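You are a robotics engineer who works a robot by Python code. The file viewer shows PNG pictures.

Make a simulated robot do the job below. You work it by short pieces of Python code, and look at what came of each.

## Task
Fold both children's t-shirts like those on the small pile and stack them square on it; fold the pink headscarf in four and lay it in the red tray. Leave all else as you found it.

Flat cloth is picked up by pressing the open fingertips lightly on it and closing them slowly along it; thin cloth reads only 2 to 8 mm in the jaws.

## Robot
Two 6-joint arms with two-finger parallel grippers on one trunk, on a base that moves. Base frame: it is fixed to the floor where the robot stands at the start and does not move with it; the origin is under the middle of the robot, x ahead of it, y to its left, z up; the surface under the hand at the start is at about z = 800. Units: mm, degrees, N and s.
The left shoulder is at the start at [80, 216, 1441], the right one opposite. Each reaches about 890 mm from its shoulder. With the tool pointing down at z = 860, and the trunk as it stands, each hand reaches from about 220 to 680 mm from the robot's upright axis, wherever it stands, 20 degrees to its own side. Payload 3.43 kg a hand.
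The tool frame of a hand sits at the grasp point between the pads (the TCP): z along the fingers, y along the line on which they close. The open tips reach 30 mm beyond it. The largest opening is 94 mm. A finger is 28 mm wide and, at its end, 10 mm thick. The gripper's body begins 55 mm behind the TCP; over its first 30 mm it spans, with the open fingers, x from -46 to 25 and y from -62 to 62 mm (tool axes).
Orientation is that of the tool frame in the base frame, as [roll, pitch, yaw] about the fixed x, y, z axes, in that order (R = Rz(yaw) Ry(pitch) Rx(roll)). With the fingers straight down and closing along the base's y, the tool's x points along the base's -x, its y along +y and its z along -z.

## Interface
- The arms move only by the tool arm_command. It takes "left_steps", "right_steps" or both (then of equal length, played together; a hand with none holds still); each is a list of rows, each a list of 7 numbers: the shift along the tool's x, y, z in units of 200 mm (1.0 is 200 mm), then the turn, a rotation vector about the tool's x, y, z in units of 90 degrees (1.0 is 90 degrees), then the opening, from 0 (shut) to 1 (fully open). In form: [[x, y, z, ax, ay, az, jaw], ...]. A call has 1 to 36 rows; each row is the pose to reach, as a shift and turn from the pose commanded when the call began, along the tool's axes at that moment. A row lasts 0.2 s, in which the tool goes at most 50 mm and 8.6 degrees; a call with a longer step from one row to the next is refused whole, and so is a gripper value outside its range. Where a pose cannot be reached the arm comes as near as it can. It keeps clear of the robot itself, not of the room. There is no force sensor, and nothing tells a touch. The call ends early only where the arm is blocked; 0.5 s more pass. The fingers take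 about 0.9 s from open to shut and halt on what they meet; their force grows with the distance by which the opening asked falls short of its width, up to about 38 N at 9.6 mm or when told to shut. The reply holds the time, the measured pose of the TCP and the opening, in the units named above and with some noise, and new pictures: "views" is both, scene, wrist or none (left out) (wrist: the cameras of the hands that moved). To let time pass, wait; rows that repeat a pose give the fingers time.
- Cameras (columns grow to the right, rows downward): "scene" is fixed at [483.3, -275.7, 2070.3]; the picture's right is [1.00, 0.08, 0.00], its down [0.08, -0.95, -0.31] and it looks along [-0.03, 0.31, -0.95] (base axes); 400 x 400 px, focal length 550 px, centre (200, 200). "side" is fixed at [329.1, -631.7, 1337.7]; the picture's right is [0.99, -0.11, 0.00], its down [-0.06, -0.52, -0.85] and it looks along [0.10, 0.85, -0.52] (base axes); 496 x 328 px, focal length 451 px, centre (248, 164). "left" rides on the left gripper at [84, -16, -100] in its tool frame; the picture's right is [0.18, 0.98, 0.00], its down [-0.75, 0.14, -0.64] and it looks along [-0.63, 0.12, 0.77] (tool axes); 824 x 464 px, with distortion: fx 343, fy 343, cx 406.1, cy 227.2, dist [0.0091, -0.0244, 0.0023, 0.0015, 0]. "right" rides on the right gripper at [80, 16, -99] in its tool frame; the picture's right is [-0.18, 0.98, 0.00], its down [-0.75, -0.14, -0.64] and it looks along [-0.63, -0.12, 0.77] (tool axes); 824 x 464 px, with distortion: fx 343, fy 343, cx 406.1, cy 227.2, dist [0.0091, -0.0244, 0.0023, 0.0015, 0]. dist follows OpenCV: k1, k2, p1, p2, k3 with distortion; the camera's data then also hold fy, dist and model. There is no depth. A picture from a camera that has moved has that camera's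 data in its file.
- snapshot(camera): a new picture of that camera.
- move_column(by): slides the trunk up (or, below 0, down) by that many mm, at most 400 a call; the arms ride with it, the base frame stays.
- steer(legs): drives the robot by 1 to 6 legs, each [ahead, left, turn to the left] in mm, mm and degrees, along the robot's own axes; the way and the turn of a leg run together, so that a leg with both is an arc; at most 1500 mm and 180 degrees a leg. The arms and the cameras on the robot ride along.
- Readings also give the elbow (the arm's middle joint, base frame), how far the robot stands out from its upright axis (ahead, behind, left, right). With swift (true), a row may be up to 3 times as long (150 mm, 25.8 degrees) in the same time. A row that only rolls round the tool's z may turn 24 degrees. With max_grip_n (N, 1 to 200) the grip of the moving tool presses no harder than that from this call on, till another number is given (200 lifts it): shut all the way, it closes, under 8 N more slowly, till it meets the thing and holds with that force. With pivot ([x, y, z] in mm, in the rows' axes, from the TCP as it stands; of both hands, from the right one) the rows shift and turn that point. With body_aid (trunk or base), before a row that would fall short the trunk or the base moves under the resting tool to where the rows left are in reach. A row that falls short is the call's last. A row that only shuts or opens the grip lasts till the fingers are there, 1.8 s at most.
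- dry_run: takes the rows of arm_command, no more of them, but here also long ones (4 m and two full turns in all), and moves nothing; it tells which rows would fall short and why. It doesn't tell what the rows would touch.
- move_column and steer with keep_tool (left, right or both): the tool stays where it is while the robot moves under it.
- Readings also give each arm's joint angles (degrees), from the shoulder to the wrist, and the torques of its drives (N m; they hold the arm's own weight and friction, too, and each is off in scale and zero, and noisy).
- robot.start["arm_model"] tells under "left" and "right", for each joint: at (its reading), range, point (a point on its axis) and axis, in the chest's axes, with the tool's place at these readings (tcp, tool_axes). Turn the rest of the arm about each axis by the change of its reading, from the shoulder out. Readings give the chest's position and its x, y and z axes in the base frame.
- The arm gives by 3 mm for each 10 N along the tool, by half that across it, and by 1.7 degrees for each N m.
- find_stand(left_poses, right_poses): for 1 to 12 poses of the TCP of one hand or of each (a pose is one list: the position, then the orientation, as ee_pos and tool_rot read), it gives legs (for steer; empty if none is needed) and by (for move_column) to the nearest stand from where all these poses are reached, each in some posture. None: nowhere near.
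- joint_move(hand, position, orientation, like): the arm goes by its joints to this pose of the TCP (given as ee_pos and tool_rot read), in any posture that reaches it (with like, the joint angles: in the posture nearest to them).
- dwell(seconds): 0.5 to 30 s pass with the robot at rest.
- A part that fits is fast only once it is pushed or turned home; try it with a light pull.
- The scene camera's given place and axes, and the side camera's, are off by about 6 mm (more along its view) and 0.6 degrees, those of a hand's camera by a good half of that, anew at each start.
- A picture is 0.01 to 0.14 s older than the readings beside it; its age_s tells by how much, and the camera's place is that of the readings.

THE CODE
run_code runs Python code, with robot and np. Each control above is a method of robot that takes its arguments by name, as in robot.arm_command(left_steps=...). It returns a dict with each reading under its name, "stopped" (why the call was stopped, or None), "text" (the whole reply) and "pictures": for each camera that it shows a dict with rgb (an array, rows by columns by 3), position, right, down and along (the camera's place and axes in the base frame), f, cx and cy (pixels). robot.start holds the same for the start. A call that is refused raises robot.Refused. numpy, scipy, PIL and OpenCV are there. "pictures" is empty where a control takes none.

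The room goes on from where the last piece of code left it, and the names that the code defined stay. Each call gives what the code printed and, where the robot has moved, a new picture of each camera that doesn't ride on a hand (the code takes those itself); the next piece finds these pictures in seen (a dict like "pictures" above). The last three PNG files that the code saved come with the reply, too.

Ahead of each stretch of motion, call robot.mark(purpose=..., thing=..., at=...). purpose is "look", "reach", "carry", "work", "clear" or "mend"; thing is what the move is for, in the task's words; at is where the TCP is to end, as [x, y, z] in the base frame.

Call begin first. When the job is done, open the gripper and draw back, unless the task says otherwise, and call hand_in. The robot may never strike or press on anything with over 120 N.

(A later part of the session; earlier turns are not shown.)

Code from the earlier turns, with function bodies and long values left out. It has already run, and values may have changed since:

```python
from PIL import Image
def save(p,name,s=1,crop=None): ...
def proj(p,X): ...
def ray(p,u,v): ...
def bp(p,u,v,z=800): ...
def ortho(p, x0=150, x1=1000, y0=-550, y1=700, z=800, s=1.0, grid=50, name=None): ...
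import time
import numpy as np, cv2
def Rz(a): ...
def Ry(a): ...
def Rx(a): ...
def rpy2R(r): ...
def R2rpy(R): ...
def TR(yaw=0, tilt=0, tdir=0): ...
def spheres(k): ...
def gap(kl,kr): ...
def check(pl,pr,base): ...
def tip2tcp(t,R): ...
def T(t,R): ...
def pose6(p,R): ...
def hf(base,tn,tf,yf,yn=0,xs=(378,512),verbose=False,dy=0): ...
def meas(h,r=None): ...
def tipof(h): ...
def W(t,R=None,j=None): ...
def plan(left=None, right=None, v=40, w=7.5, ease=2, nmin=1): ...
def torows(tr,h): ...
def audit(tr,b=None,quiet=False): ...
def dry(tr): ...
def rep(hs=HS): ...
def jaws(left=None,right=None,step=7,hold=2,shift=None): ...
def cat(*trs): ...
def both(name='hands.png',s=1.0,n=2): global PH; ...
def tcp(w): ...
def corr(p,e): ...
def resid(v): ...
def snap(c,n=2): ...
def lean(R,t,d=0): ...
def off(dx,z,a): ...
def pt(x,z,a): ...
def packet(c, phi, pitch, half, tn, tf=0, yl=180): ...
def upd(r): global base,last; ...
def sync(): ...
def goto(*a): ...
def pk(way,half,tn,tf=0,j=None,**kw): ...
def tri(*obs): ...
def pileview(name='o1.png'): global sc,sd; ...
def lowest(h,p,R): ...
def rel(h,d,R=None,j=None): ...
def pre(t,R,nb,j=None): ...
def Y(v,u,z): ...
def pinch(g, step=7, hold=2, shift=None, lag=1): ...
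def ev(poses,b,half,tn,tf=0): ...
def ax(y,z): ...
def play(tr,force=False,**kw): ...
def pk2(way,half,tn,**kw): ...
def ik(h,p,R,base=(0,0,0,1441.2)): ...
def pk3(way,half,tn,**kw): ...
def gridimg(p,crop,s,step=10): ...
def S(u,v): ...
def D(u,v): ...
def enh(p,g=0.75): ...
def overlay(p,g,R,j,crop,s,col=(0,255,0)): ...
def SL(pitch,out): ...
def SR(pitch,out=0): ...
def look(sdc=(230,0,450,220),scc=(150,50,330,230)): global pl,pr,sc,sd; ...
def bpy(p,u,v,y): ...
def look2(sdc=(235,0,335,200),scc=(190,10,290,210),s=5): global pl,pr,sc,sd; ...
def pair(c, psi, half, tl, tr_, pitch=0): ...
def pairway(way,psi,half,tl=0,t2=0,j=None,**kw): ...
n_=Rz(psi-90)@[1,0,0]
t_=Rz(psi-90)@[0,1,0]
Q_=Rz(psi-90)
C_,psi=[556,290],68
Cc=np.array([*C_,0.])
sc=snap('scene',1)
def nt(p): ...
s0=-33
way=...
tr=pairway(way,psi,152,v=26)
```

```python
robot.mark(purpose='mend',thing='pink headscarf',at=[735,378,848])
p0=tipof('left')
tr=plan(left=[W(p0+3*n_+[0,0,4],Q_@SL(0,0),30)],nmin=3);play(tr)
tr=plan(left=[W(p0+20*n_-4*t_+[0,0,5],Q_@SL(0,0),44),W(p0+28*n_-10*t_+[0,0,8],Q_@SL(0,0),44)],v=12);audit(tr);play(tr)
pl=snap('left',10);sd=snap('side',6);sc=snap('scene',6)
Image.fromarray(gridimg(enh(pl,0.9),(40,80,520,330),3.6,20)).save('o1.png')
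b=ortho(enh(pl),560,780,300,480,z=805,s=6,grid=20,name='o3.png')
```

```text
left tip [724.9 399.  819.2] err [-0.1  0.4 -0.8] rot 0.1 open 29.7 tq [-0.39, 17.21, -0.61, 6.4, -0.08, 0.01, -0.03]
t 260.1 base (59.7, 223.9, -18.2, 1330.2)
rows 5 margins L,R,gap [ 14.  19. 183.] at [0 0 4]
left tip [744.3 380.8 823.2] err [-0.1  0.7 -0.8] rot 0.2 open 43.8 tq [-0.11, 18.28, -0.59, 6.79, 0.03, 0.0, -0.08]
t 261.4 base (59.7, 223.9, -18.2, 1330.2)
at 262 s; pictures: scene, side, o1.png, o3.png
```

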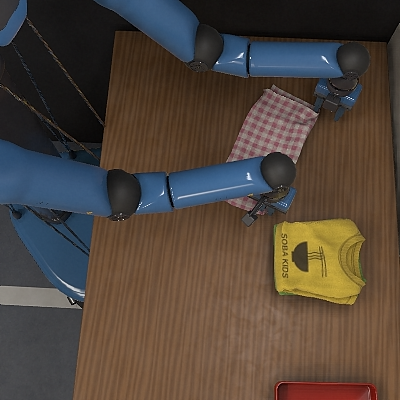

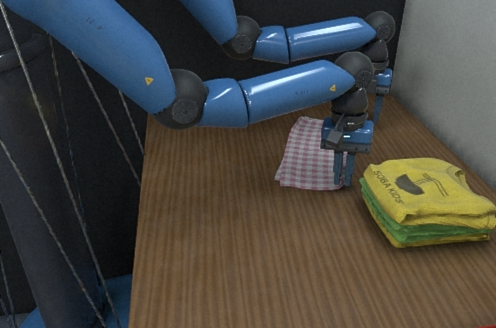

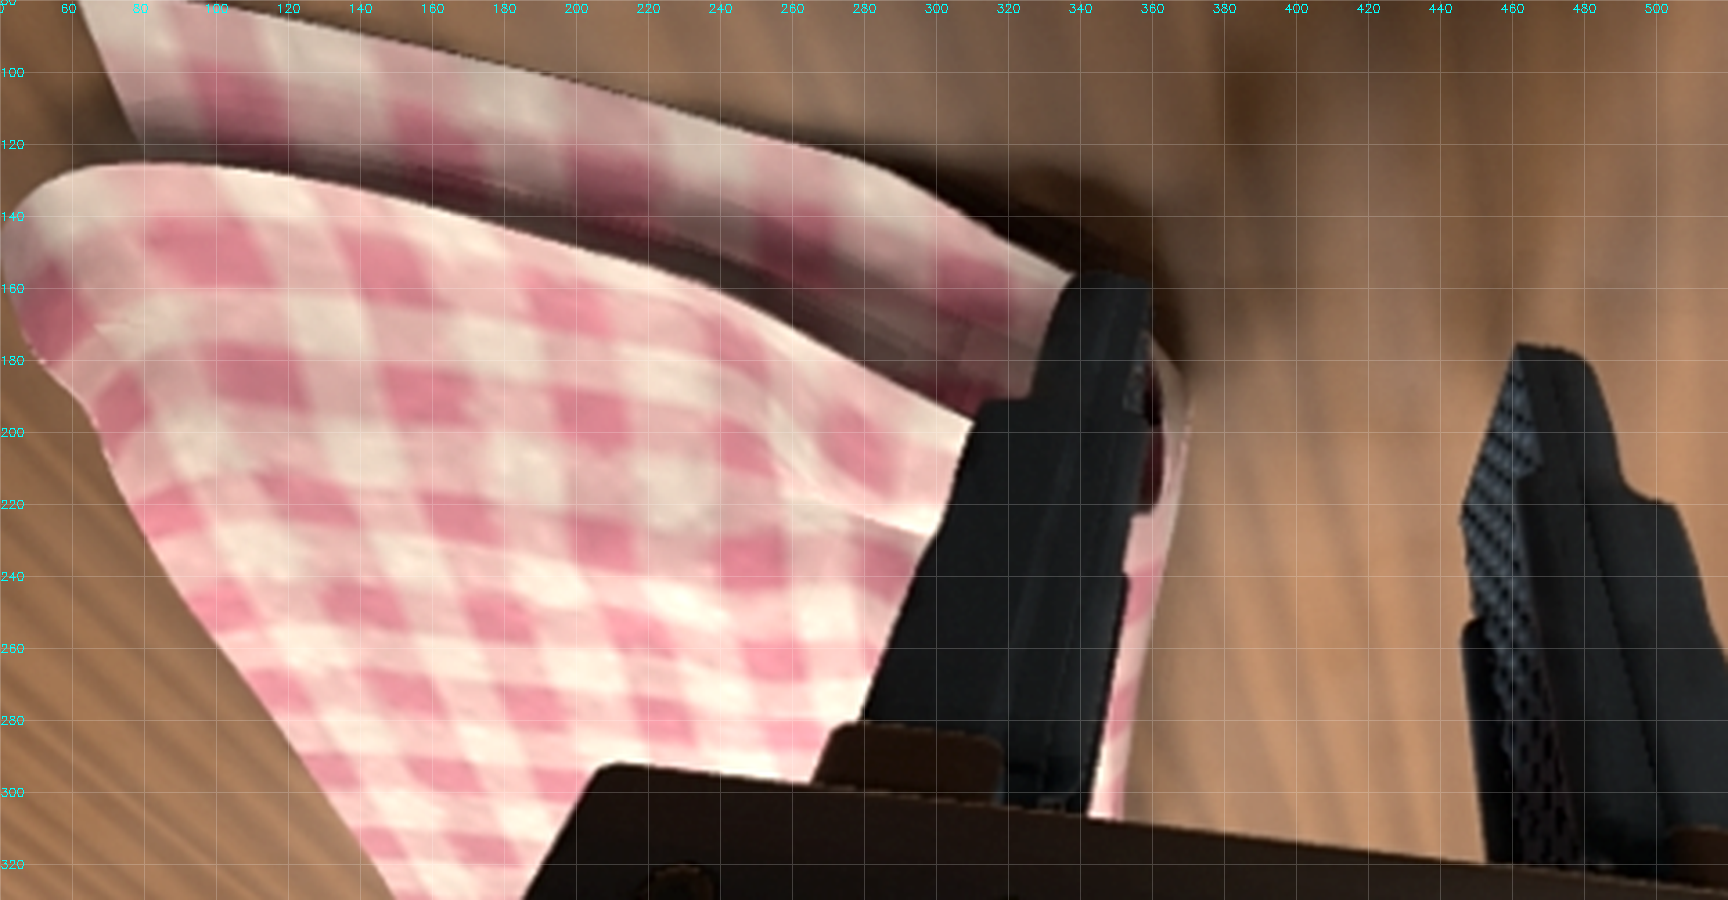

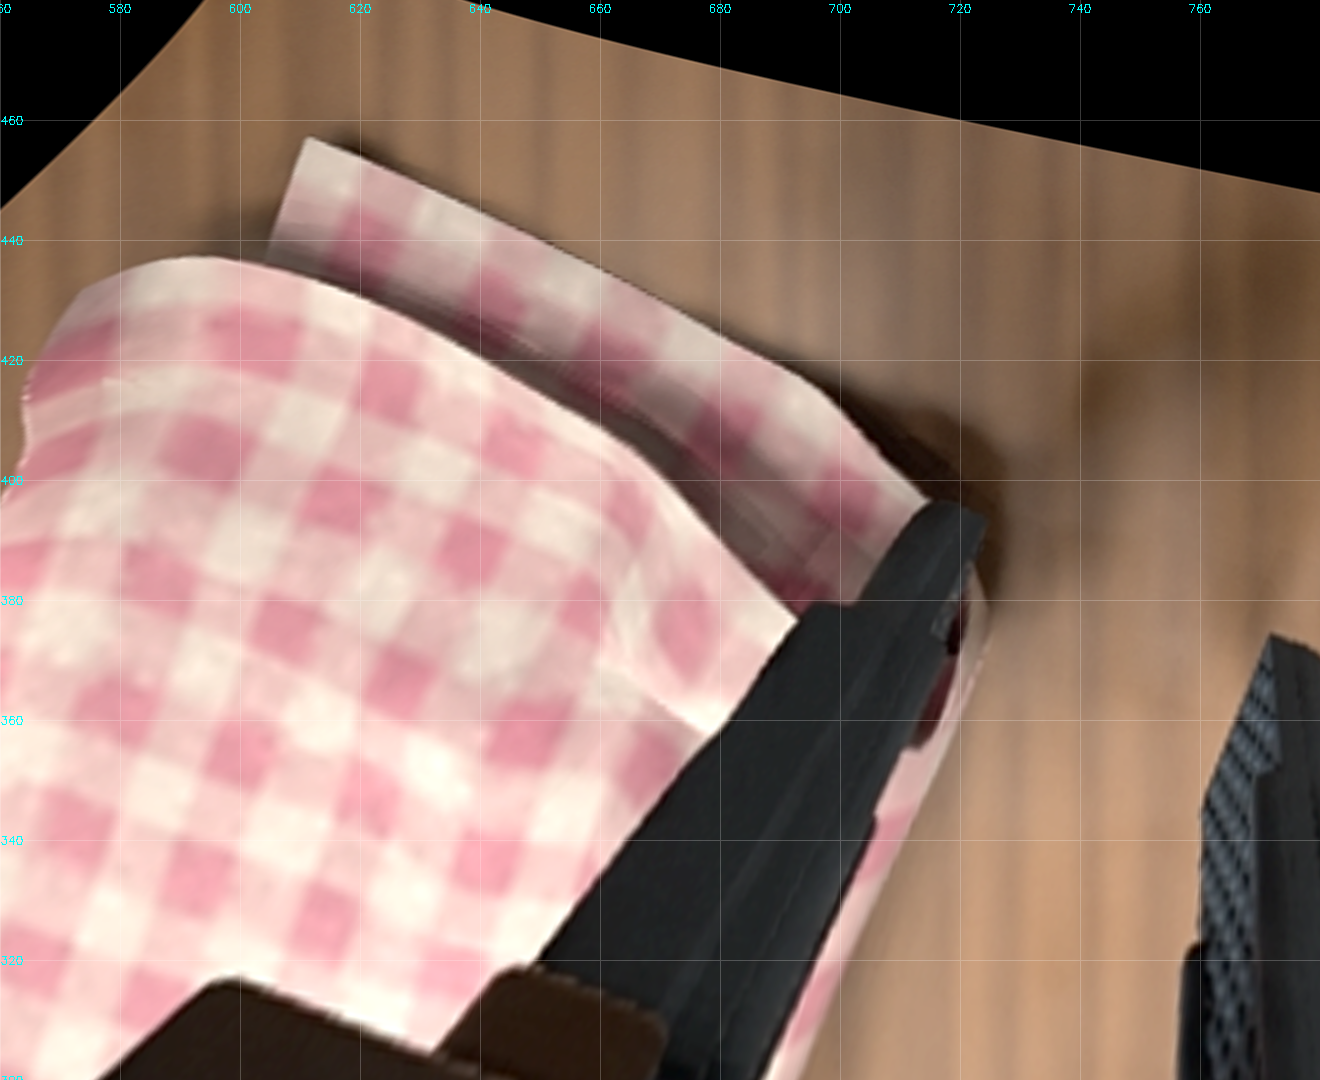

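```python
ap=nt(bp(pl,370,197,816));print(ap,nt(bp(pl,290,190,822)),nt(bp(pl,300,138,804)),nt(tipof('left')),nt(tipof('right')))
def at(s,t,z): return Cc+s*n_+t*t_+np.array([0,0,z])
sC=ap[0]-39+24;Rl=Q_@SL(0,0)
tr=plan(left=[W(at(sC+22,148,838),Rl,48),W(at(sC,136,836),Rl,48),W(at(sC,137,822),Rl),W(at(sC,144,810),Rl),W(at(sC,146,801.8),Rl)],v=11);audit(tr);play(tr)
pl=snap('left',8);a=enh(pl,0.9)['rgb'][60:330,120:560]
save(a,'o1.png',3.4)
```

```text
[125. 145. 816.] [ 89. 146. 822.] [ 89. 164. 804.] [141. 154. 824.] [ 113. -140.  816.]
rows 10 margins L,R,gap [  9.  19. 177.] at [4 0 5]
left tip [712.3 384.2 801.9] err [-0.4  0.   0.1] rot 0.1 open 47.7 tq [-0.12, 15.37, -0.62, 6.26, -0.09, -0.06, -0.04]
t 264.0 base (59.4, 223.8, -18.2, 1330.2)
at 264 s; pictures: scene, side, o1.png
```

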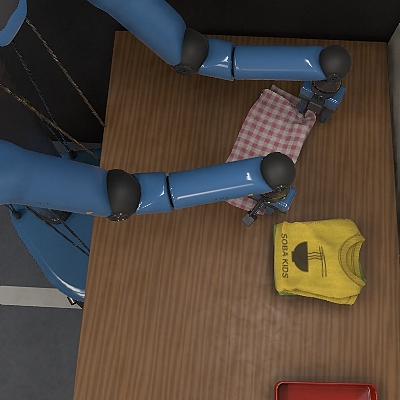

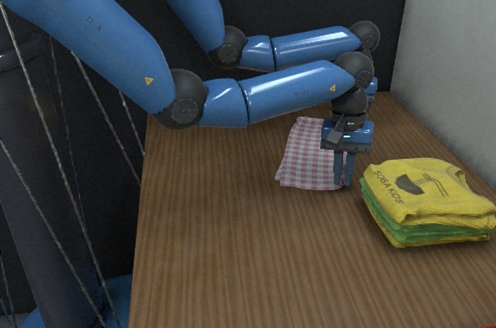

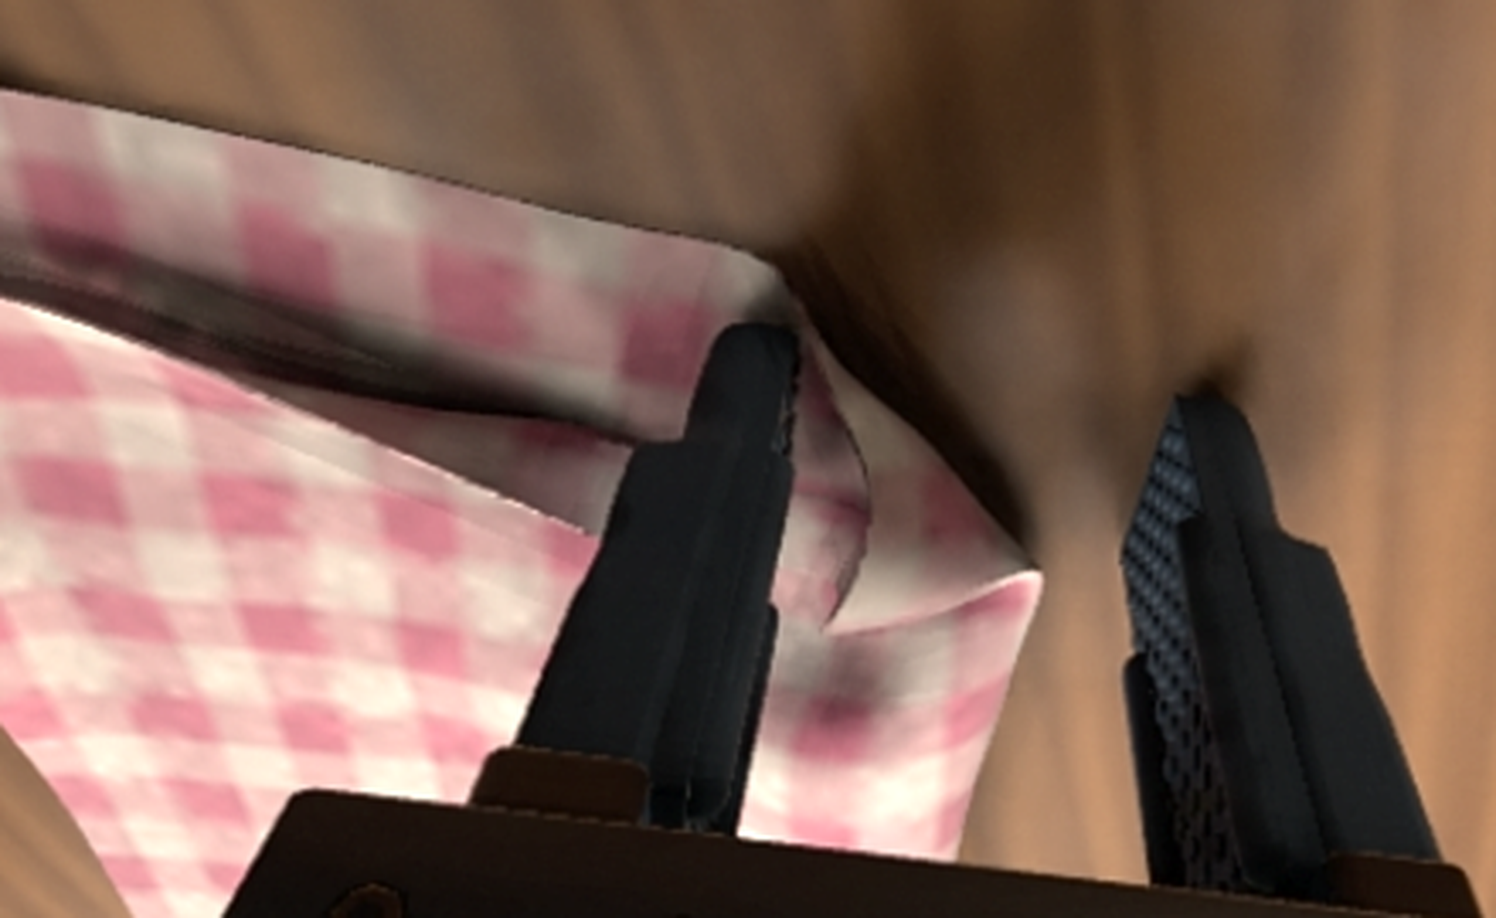

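```python
tr=plan(left=[W(at(sC+4,147,809),Rl)],nmin=2);play(tr)
pl=snap('left',8);a=enh(pl,0.9)['rgb'][60:330,120:560]
save(a,'o1.png',3.4)
```

```text
left tip [716.7 384.1 808.3] err [-0.1  0.4 -0.7] rot 0.2 open 47.7 tq [0.02, 17.11, -0.65, 6.35, 0.0, 0.13, -0.09]
t 264.8 base (59.6, 223.9, -18.2, 1330.2)
at 265 s; pictures: scene, side, o1.png
```

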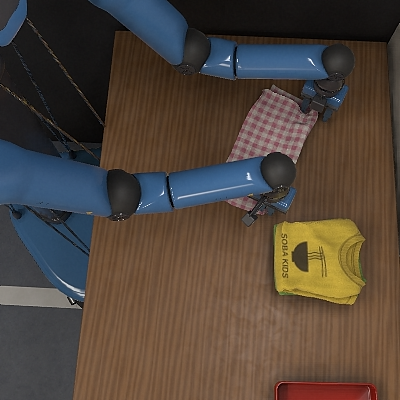

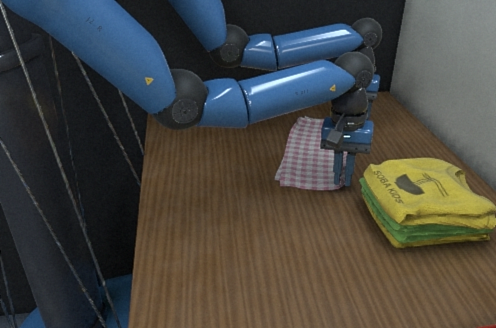

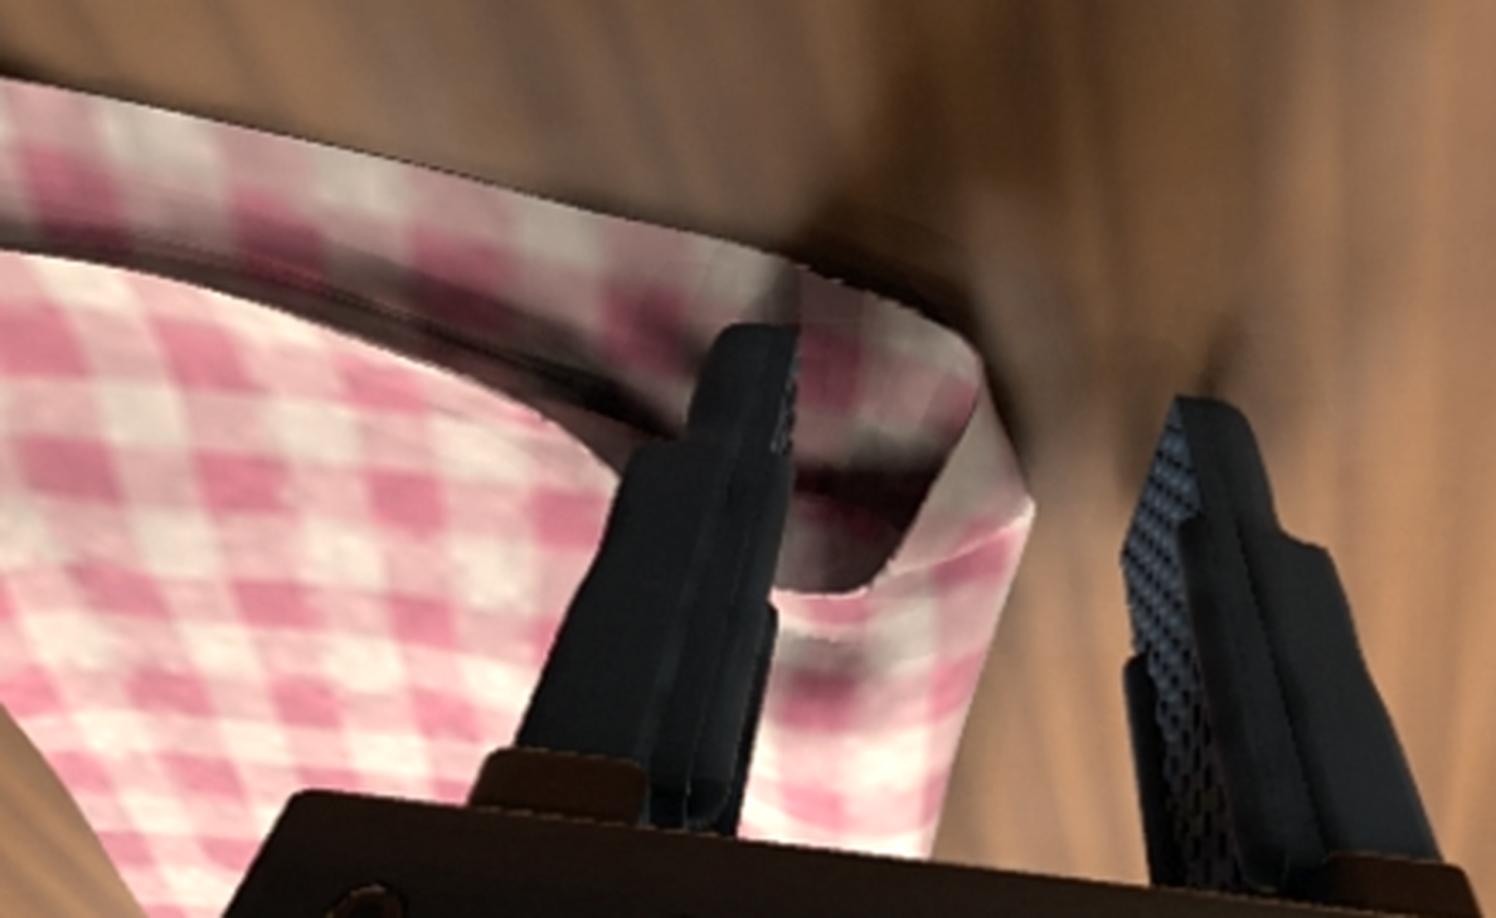

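```python
print(nt(bp(pl,120+880/3.4,60+585/3.4,828)),nt(bp(pl,120+1030/3.4,60+505/3.4,815)),nt(bp(pl,120+975/3.4,60+360/3.4,806)))
tr=plan(left=[W(at(sC+2,147,836),Rl),W(at(sC+1,132,838),Rl),W(at(sC+1,127,824),Rl),W(at(sC+3,129,806),Rl)],v=13);audit(tr);play(tr)
pl=snap('left',8);a=enh(pl,0.9)['rgb'][40:310,120:560]
save(a,'o1.png',3.4)
```

```text
[105. 140. 828.] [123. 146. 815.] [113. 161. 806.]
rows 8 margins L,R,gap [  9.  19. 167.] at [3 0 5]
left tip [709.4 367.5 805.1] err [ 0.3  0.1 -0.9] rot 0.2 open 47.7 tq [0.08, 16.1, -0.59, 7.0, -0.01, 0.11, -0.09]
t 266.8 base (59.7, 223.9, -18.2, 1330.2)
at 267 s; pictures: scene, side, o1.png
```

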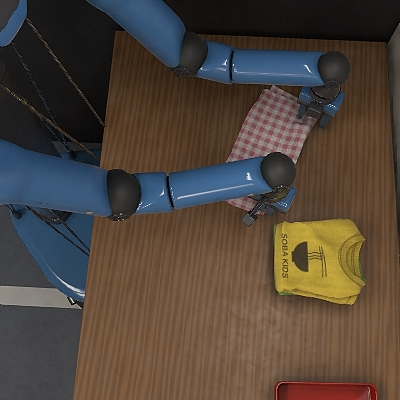

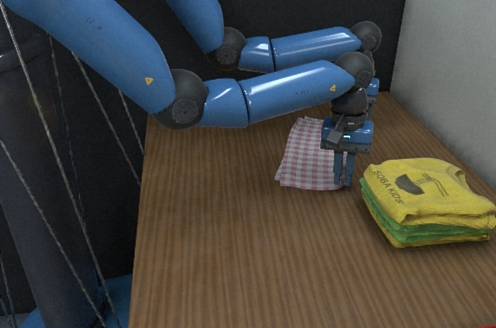

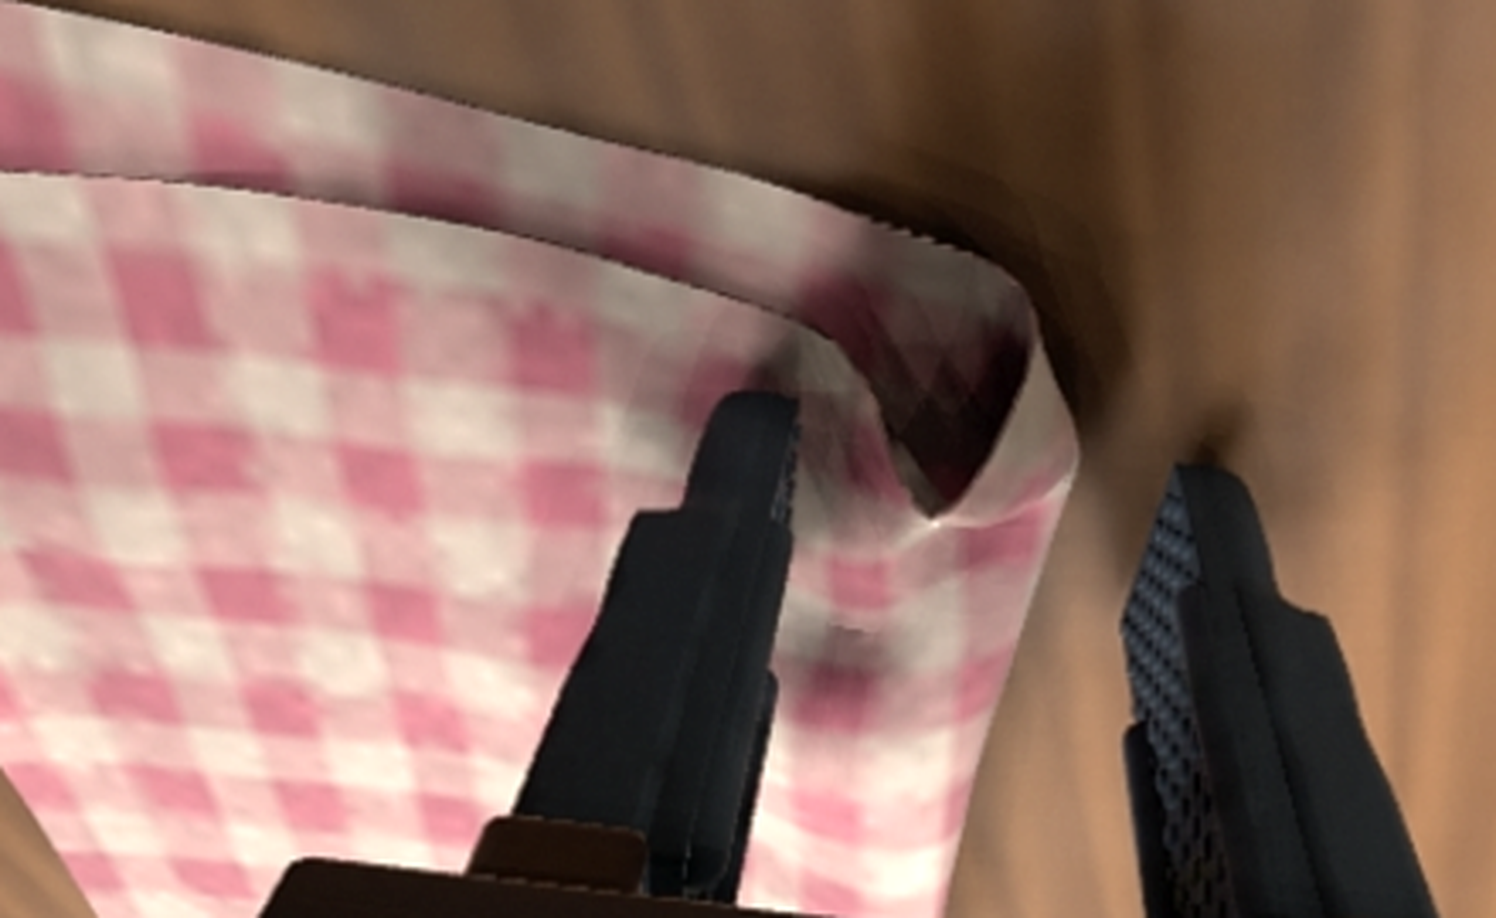

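```python
tr=pinch(['left'],step=7,hold=2,shift={'left':-7*n_+np.array([0,0,-2.5])});play(tr)
pl=snap('left',4);a=enh(pl,0.9)['rgb'][40:310,120:560];save(a,'o3.png',3)
print(np.linalg.norm(tipof('left')-tipof('right')))
robot.mark(purpose='work',thing='pink headscarf',at=[650,256,1000])
way=[(at(100,0,860),8),(at(100,2,925),22),(at(122,4,978),30)]
tr=pairway(way,psi,139,v=30);audit(tr);play(tr)
time.sleep(1.5)
sd=snap('side',1);sc=snap('scene',1);pl=snap('left',1);pr=snap('right',1)
a=gridimg(enh(sd),(290,55,400,195),7,10);b=gridimg(enh(sc),(230,50,350,230),5.45,10)
n=min(len(a),len(b));Image.fromarray(np.hstack([a[:n],b[:n]])).save('o1.png')
Image.fromarray(np.hstack([gridimg(enh(pl,0.8),(210,0,470,270),3.3,20),gridimg(enh(pr),(350,0,610,270),3.3,20)])).save('o2.png')
```

```text
left tip [702.7 370.3 803.5] err [ 0.1  0.4 -0. ] rot 0.1 open 2.7 tq [0.14, 14.77, -0.57, 5.86, -0.17, -0.02, -0.08]
t 273.8 base (59.4, 223.8, -18.2, 1330.2)
269.3812354266718
rows 8 margins L,R,gap [ 10.  12. 171.] at [2 5 0]
left tip [722.  377.5 977.6] err [-0.7  0.6 -0.4] rot 0.1 open 2.4 tq [-0.08, 13.58, -0.52, 6.2, 0.1, 0.71, -0.07]
right tip [618.  119.5 977.5] err [-0.5  0.3 -0.5] rot 0.4 open 11.4 tq [0.12, 12.61, 0.01, 5.55, -0.32, 0.48, -0.1]
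t 275.9 base (59.5, 224.0, -18.2, 1330.2)
at 277 s; pictures: scene, side, o3.png, o1.png, o2.png
```

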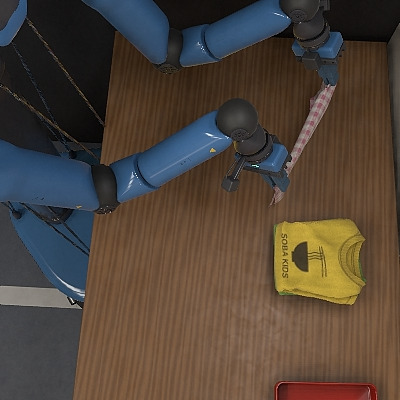

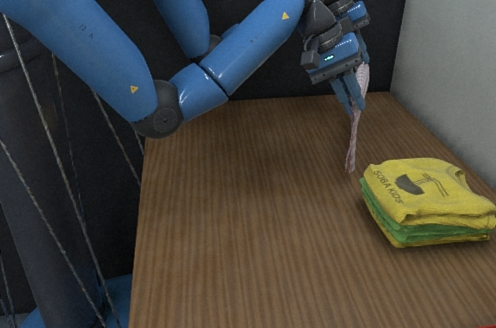

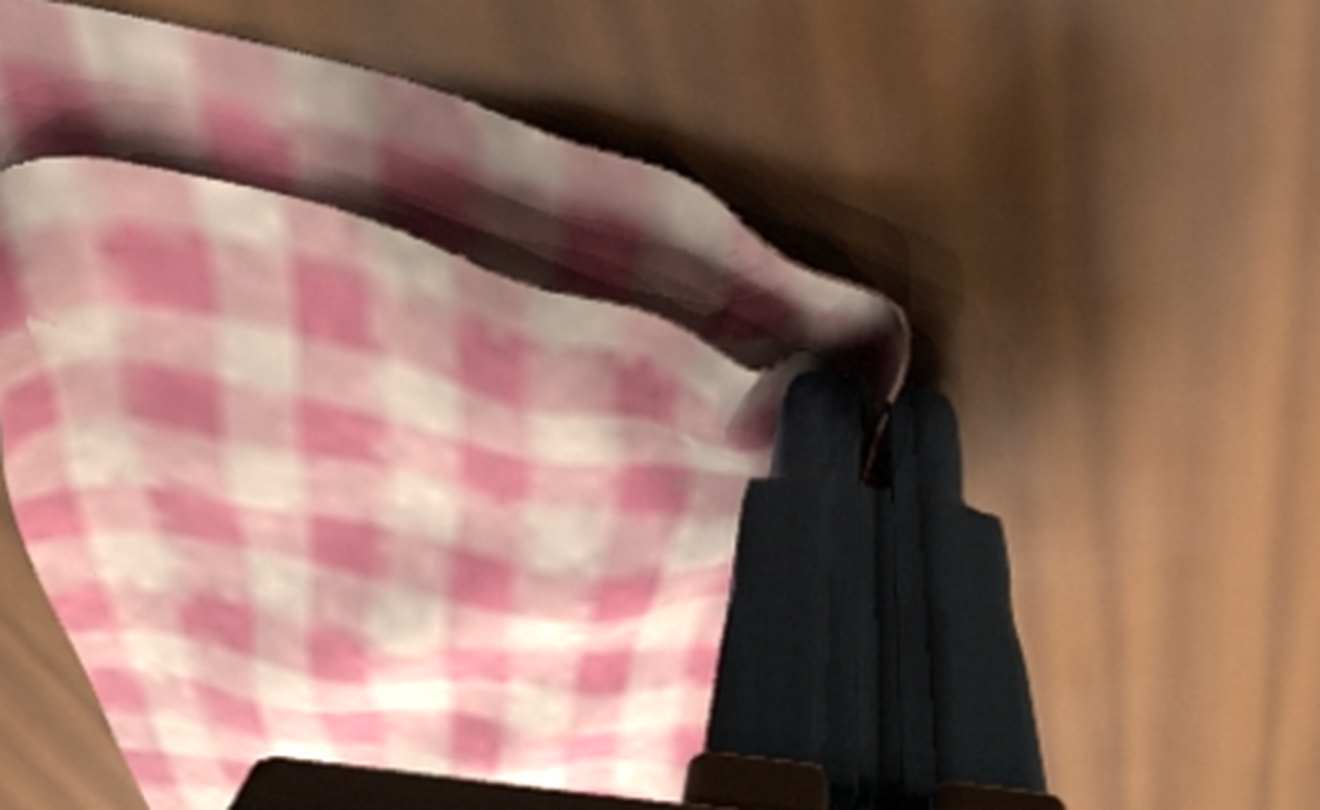

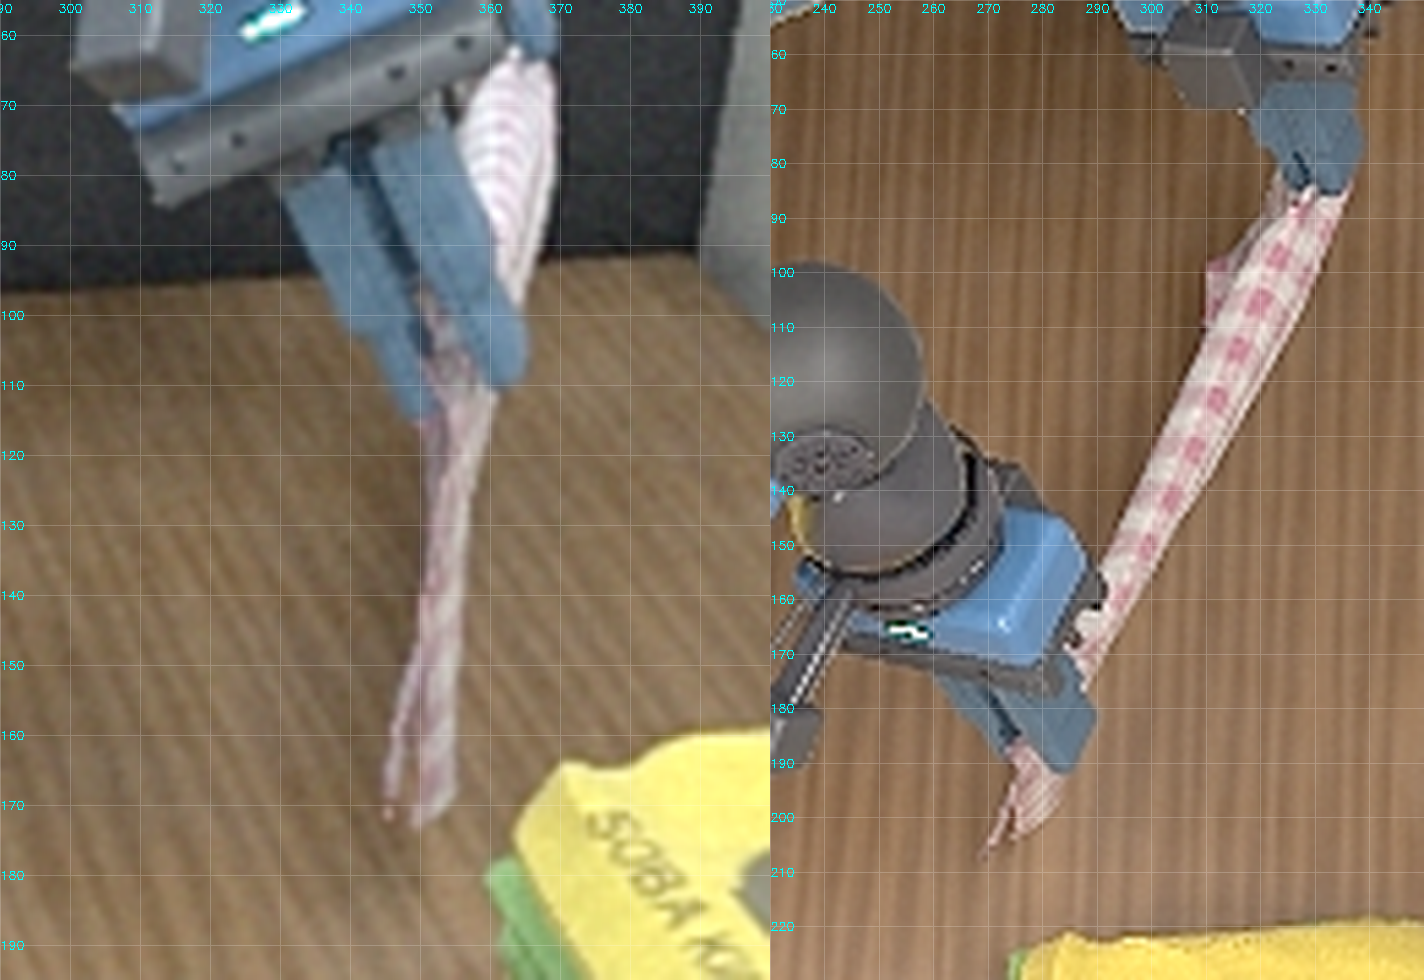

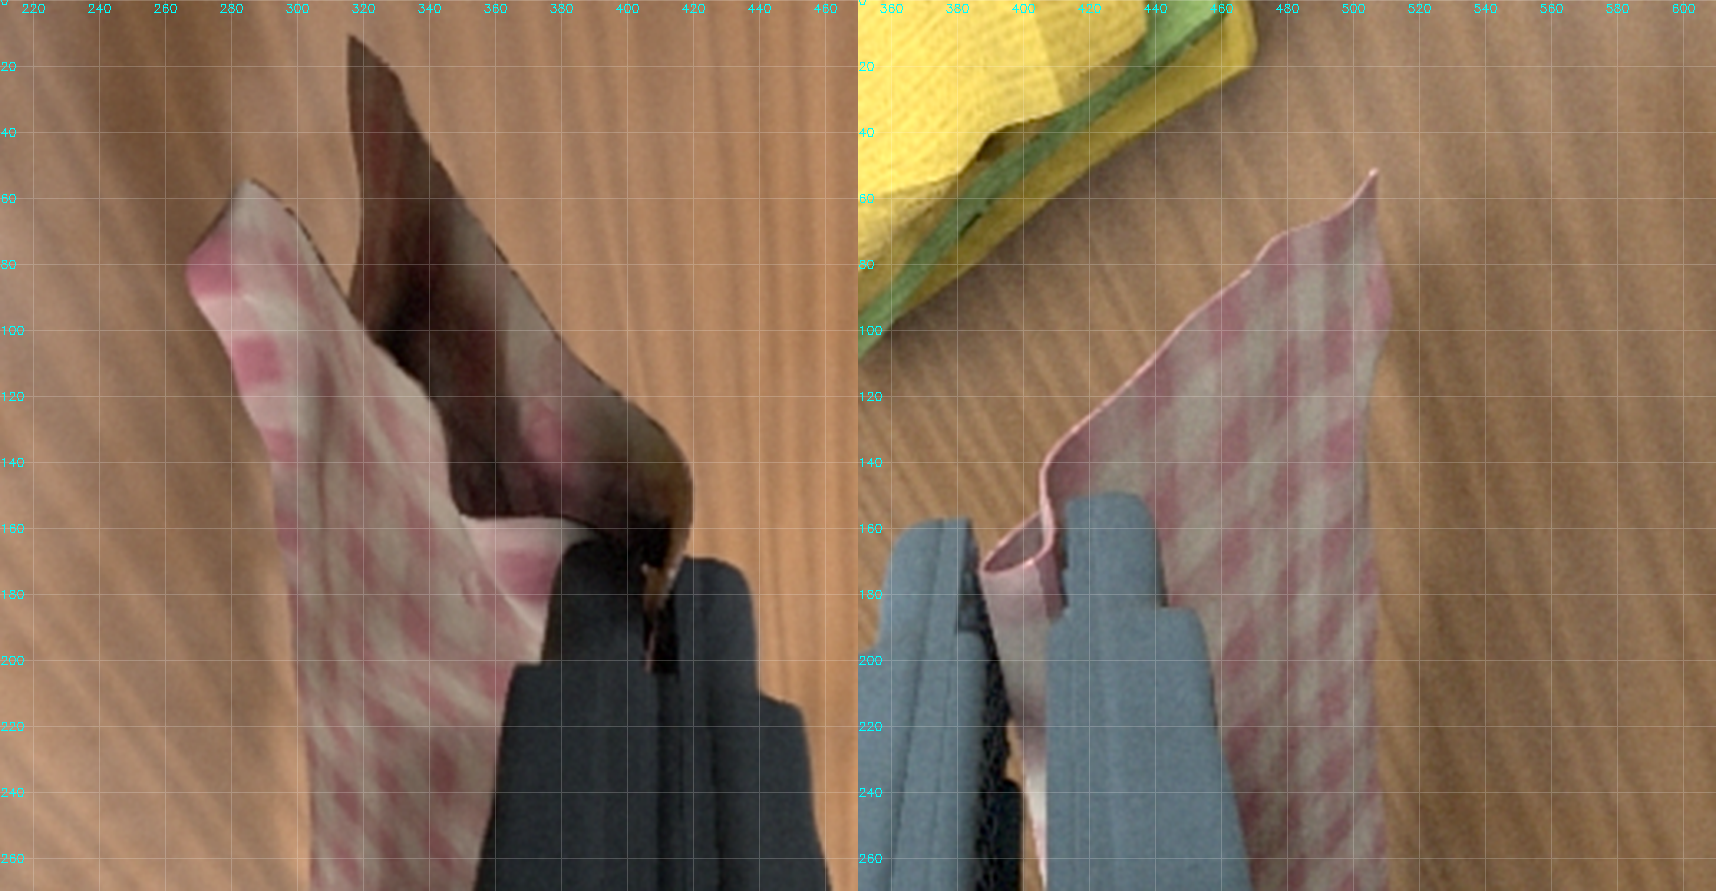

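```python
print('A',nt(tri((pr,506,51),(sd,345.5,172),(sc,269,207))[0]),'C',nt(tri((sd,349,173),(sc,275,204))[0]),'B',nt(tri((pl,267,80),(sc,310.5,98))[0]),'D',nt(bp(pl,316,10,835)))
s0=-36
way=[(at(s0+s,4,z),p_) for s,z,p_ in((5,968,31),(10,946,27),(45,925,21),(88,883,13),(122,842,5),(142,814,0))]
tr=pairway(way,psi,139,v=26);audit(tr);print(lowest('right',*tr['right'][-1][:2]));dry(tr)
for sc_ in (45,):
  for b in (base,(59.5,224,-18.2,1290),(59.5,224,-8,1330),(60,150,-5,1330)):
    for tl,t2 in((16,0),(12,-5),(12,-10)):
        l,r_=pair(at(sc_,4,803),psi+90,56,tl,t2);print(b,tl,t2,np.round(check(T(*l),T(*r_),b)))
```

```text
A [ 118. -147.  843.] C [ 125. -128.  828.] B [ 92. 150. 857.] D [130. 186. 835.]
rows 17 margins L,R,gap [  5.   2. 138.] at [9 6 6]
(array([618., 134., 814.]), array([678., 145., 899.]), array([586.,  65., 927.]))
every row is in reach
(59.5, 224.0, -18.2, 1330.2) 16 0 [ 23. -13.  40.]
(59.5, 224.0, -18.2, 1330.2) 12 -5 [18. -7. 25.]
(59.5, 224.0, -18.2, 1330.2) 12 -10 [18. -2. 12.]
(59.5, 224, -18.2, 1290) 16 0 [16. -5. 40.]
(59.5, 224, -18.2, 1290) 12 -5 [11.  1. 23.]
(59.5, 224, -18.2, 1290) 12 -10 [11.  7. 10.]
(59.5, 224, -8, 1330) 16 0 [23.  4. 40.]
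(59.5, 224, -8, 1330) 12 -5 [19. 10. 25.]
(59.5, 224, -8, 1330) 12 -10 [19. 16. 12.]
(60, 150, -5, 1330) 16 0 [23. -6. 40.]
(60, 150, -5, 1330) 12 -5 [18. -1. 25.]
(60, 150, -5, 1330) 12 -10 [18.  4. 17.]
at 277 s; pictures: scene, side
```

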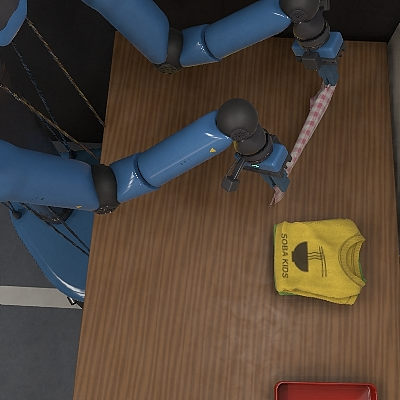

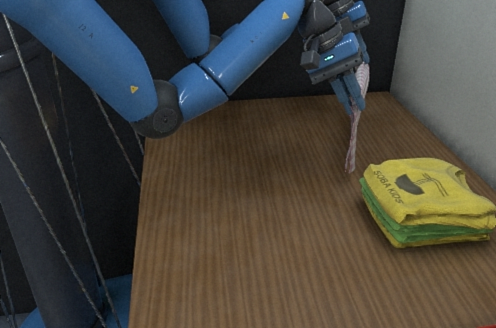

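```python
robot.mark(purpose='work',thing='pink headscarf',at=[656,254,844])
play(tr)
look2((220,80,380,220),(170,60,330,230),6)
a=ortho(enh(pl),560,780,300,480,z=805,s=4,grid=20);b=ortho(enh(pr),440,660,80,260,z=805,s=4,grid=20);Image.fromarray(np.hstack([a,b])).save('o3.png')
```

```text
left tip [707.3 382.8 815. ] err [-0.7  0.   1. ] rot 0.2 open 2.4 tq [0.36, 14.59, -0.53, 5.94, -0.23, 0.21, -0.02]
right tip [602.8 124.9 814.1] err [-0.9 -0.3  0.1] rot 0.2 open 11.1 tq [-0.73, 13.13, 0.15, 5.98, -0.22, -0.18, -0.02]
t 280.9 base (59.0, 223.6, -18.2, 1330.3)
at 281 s; pictures: scene, side, o1.png, o2.png, o3.png
```

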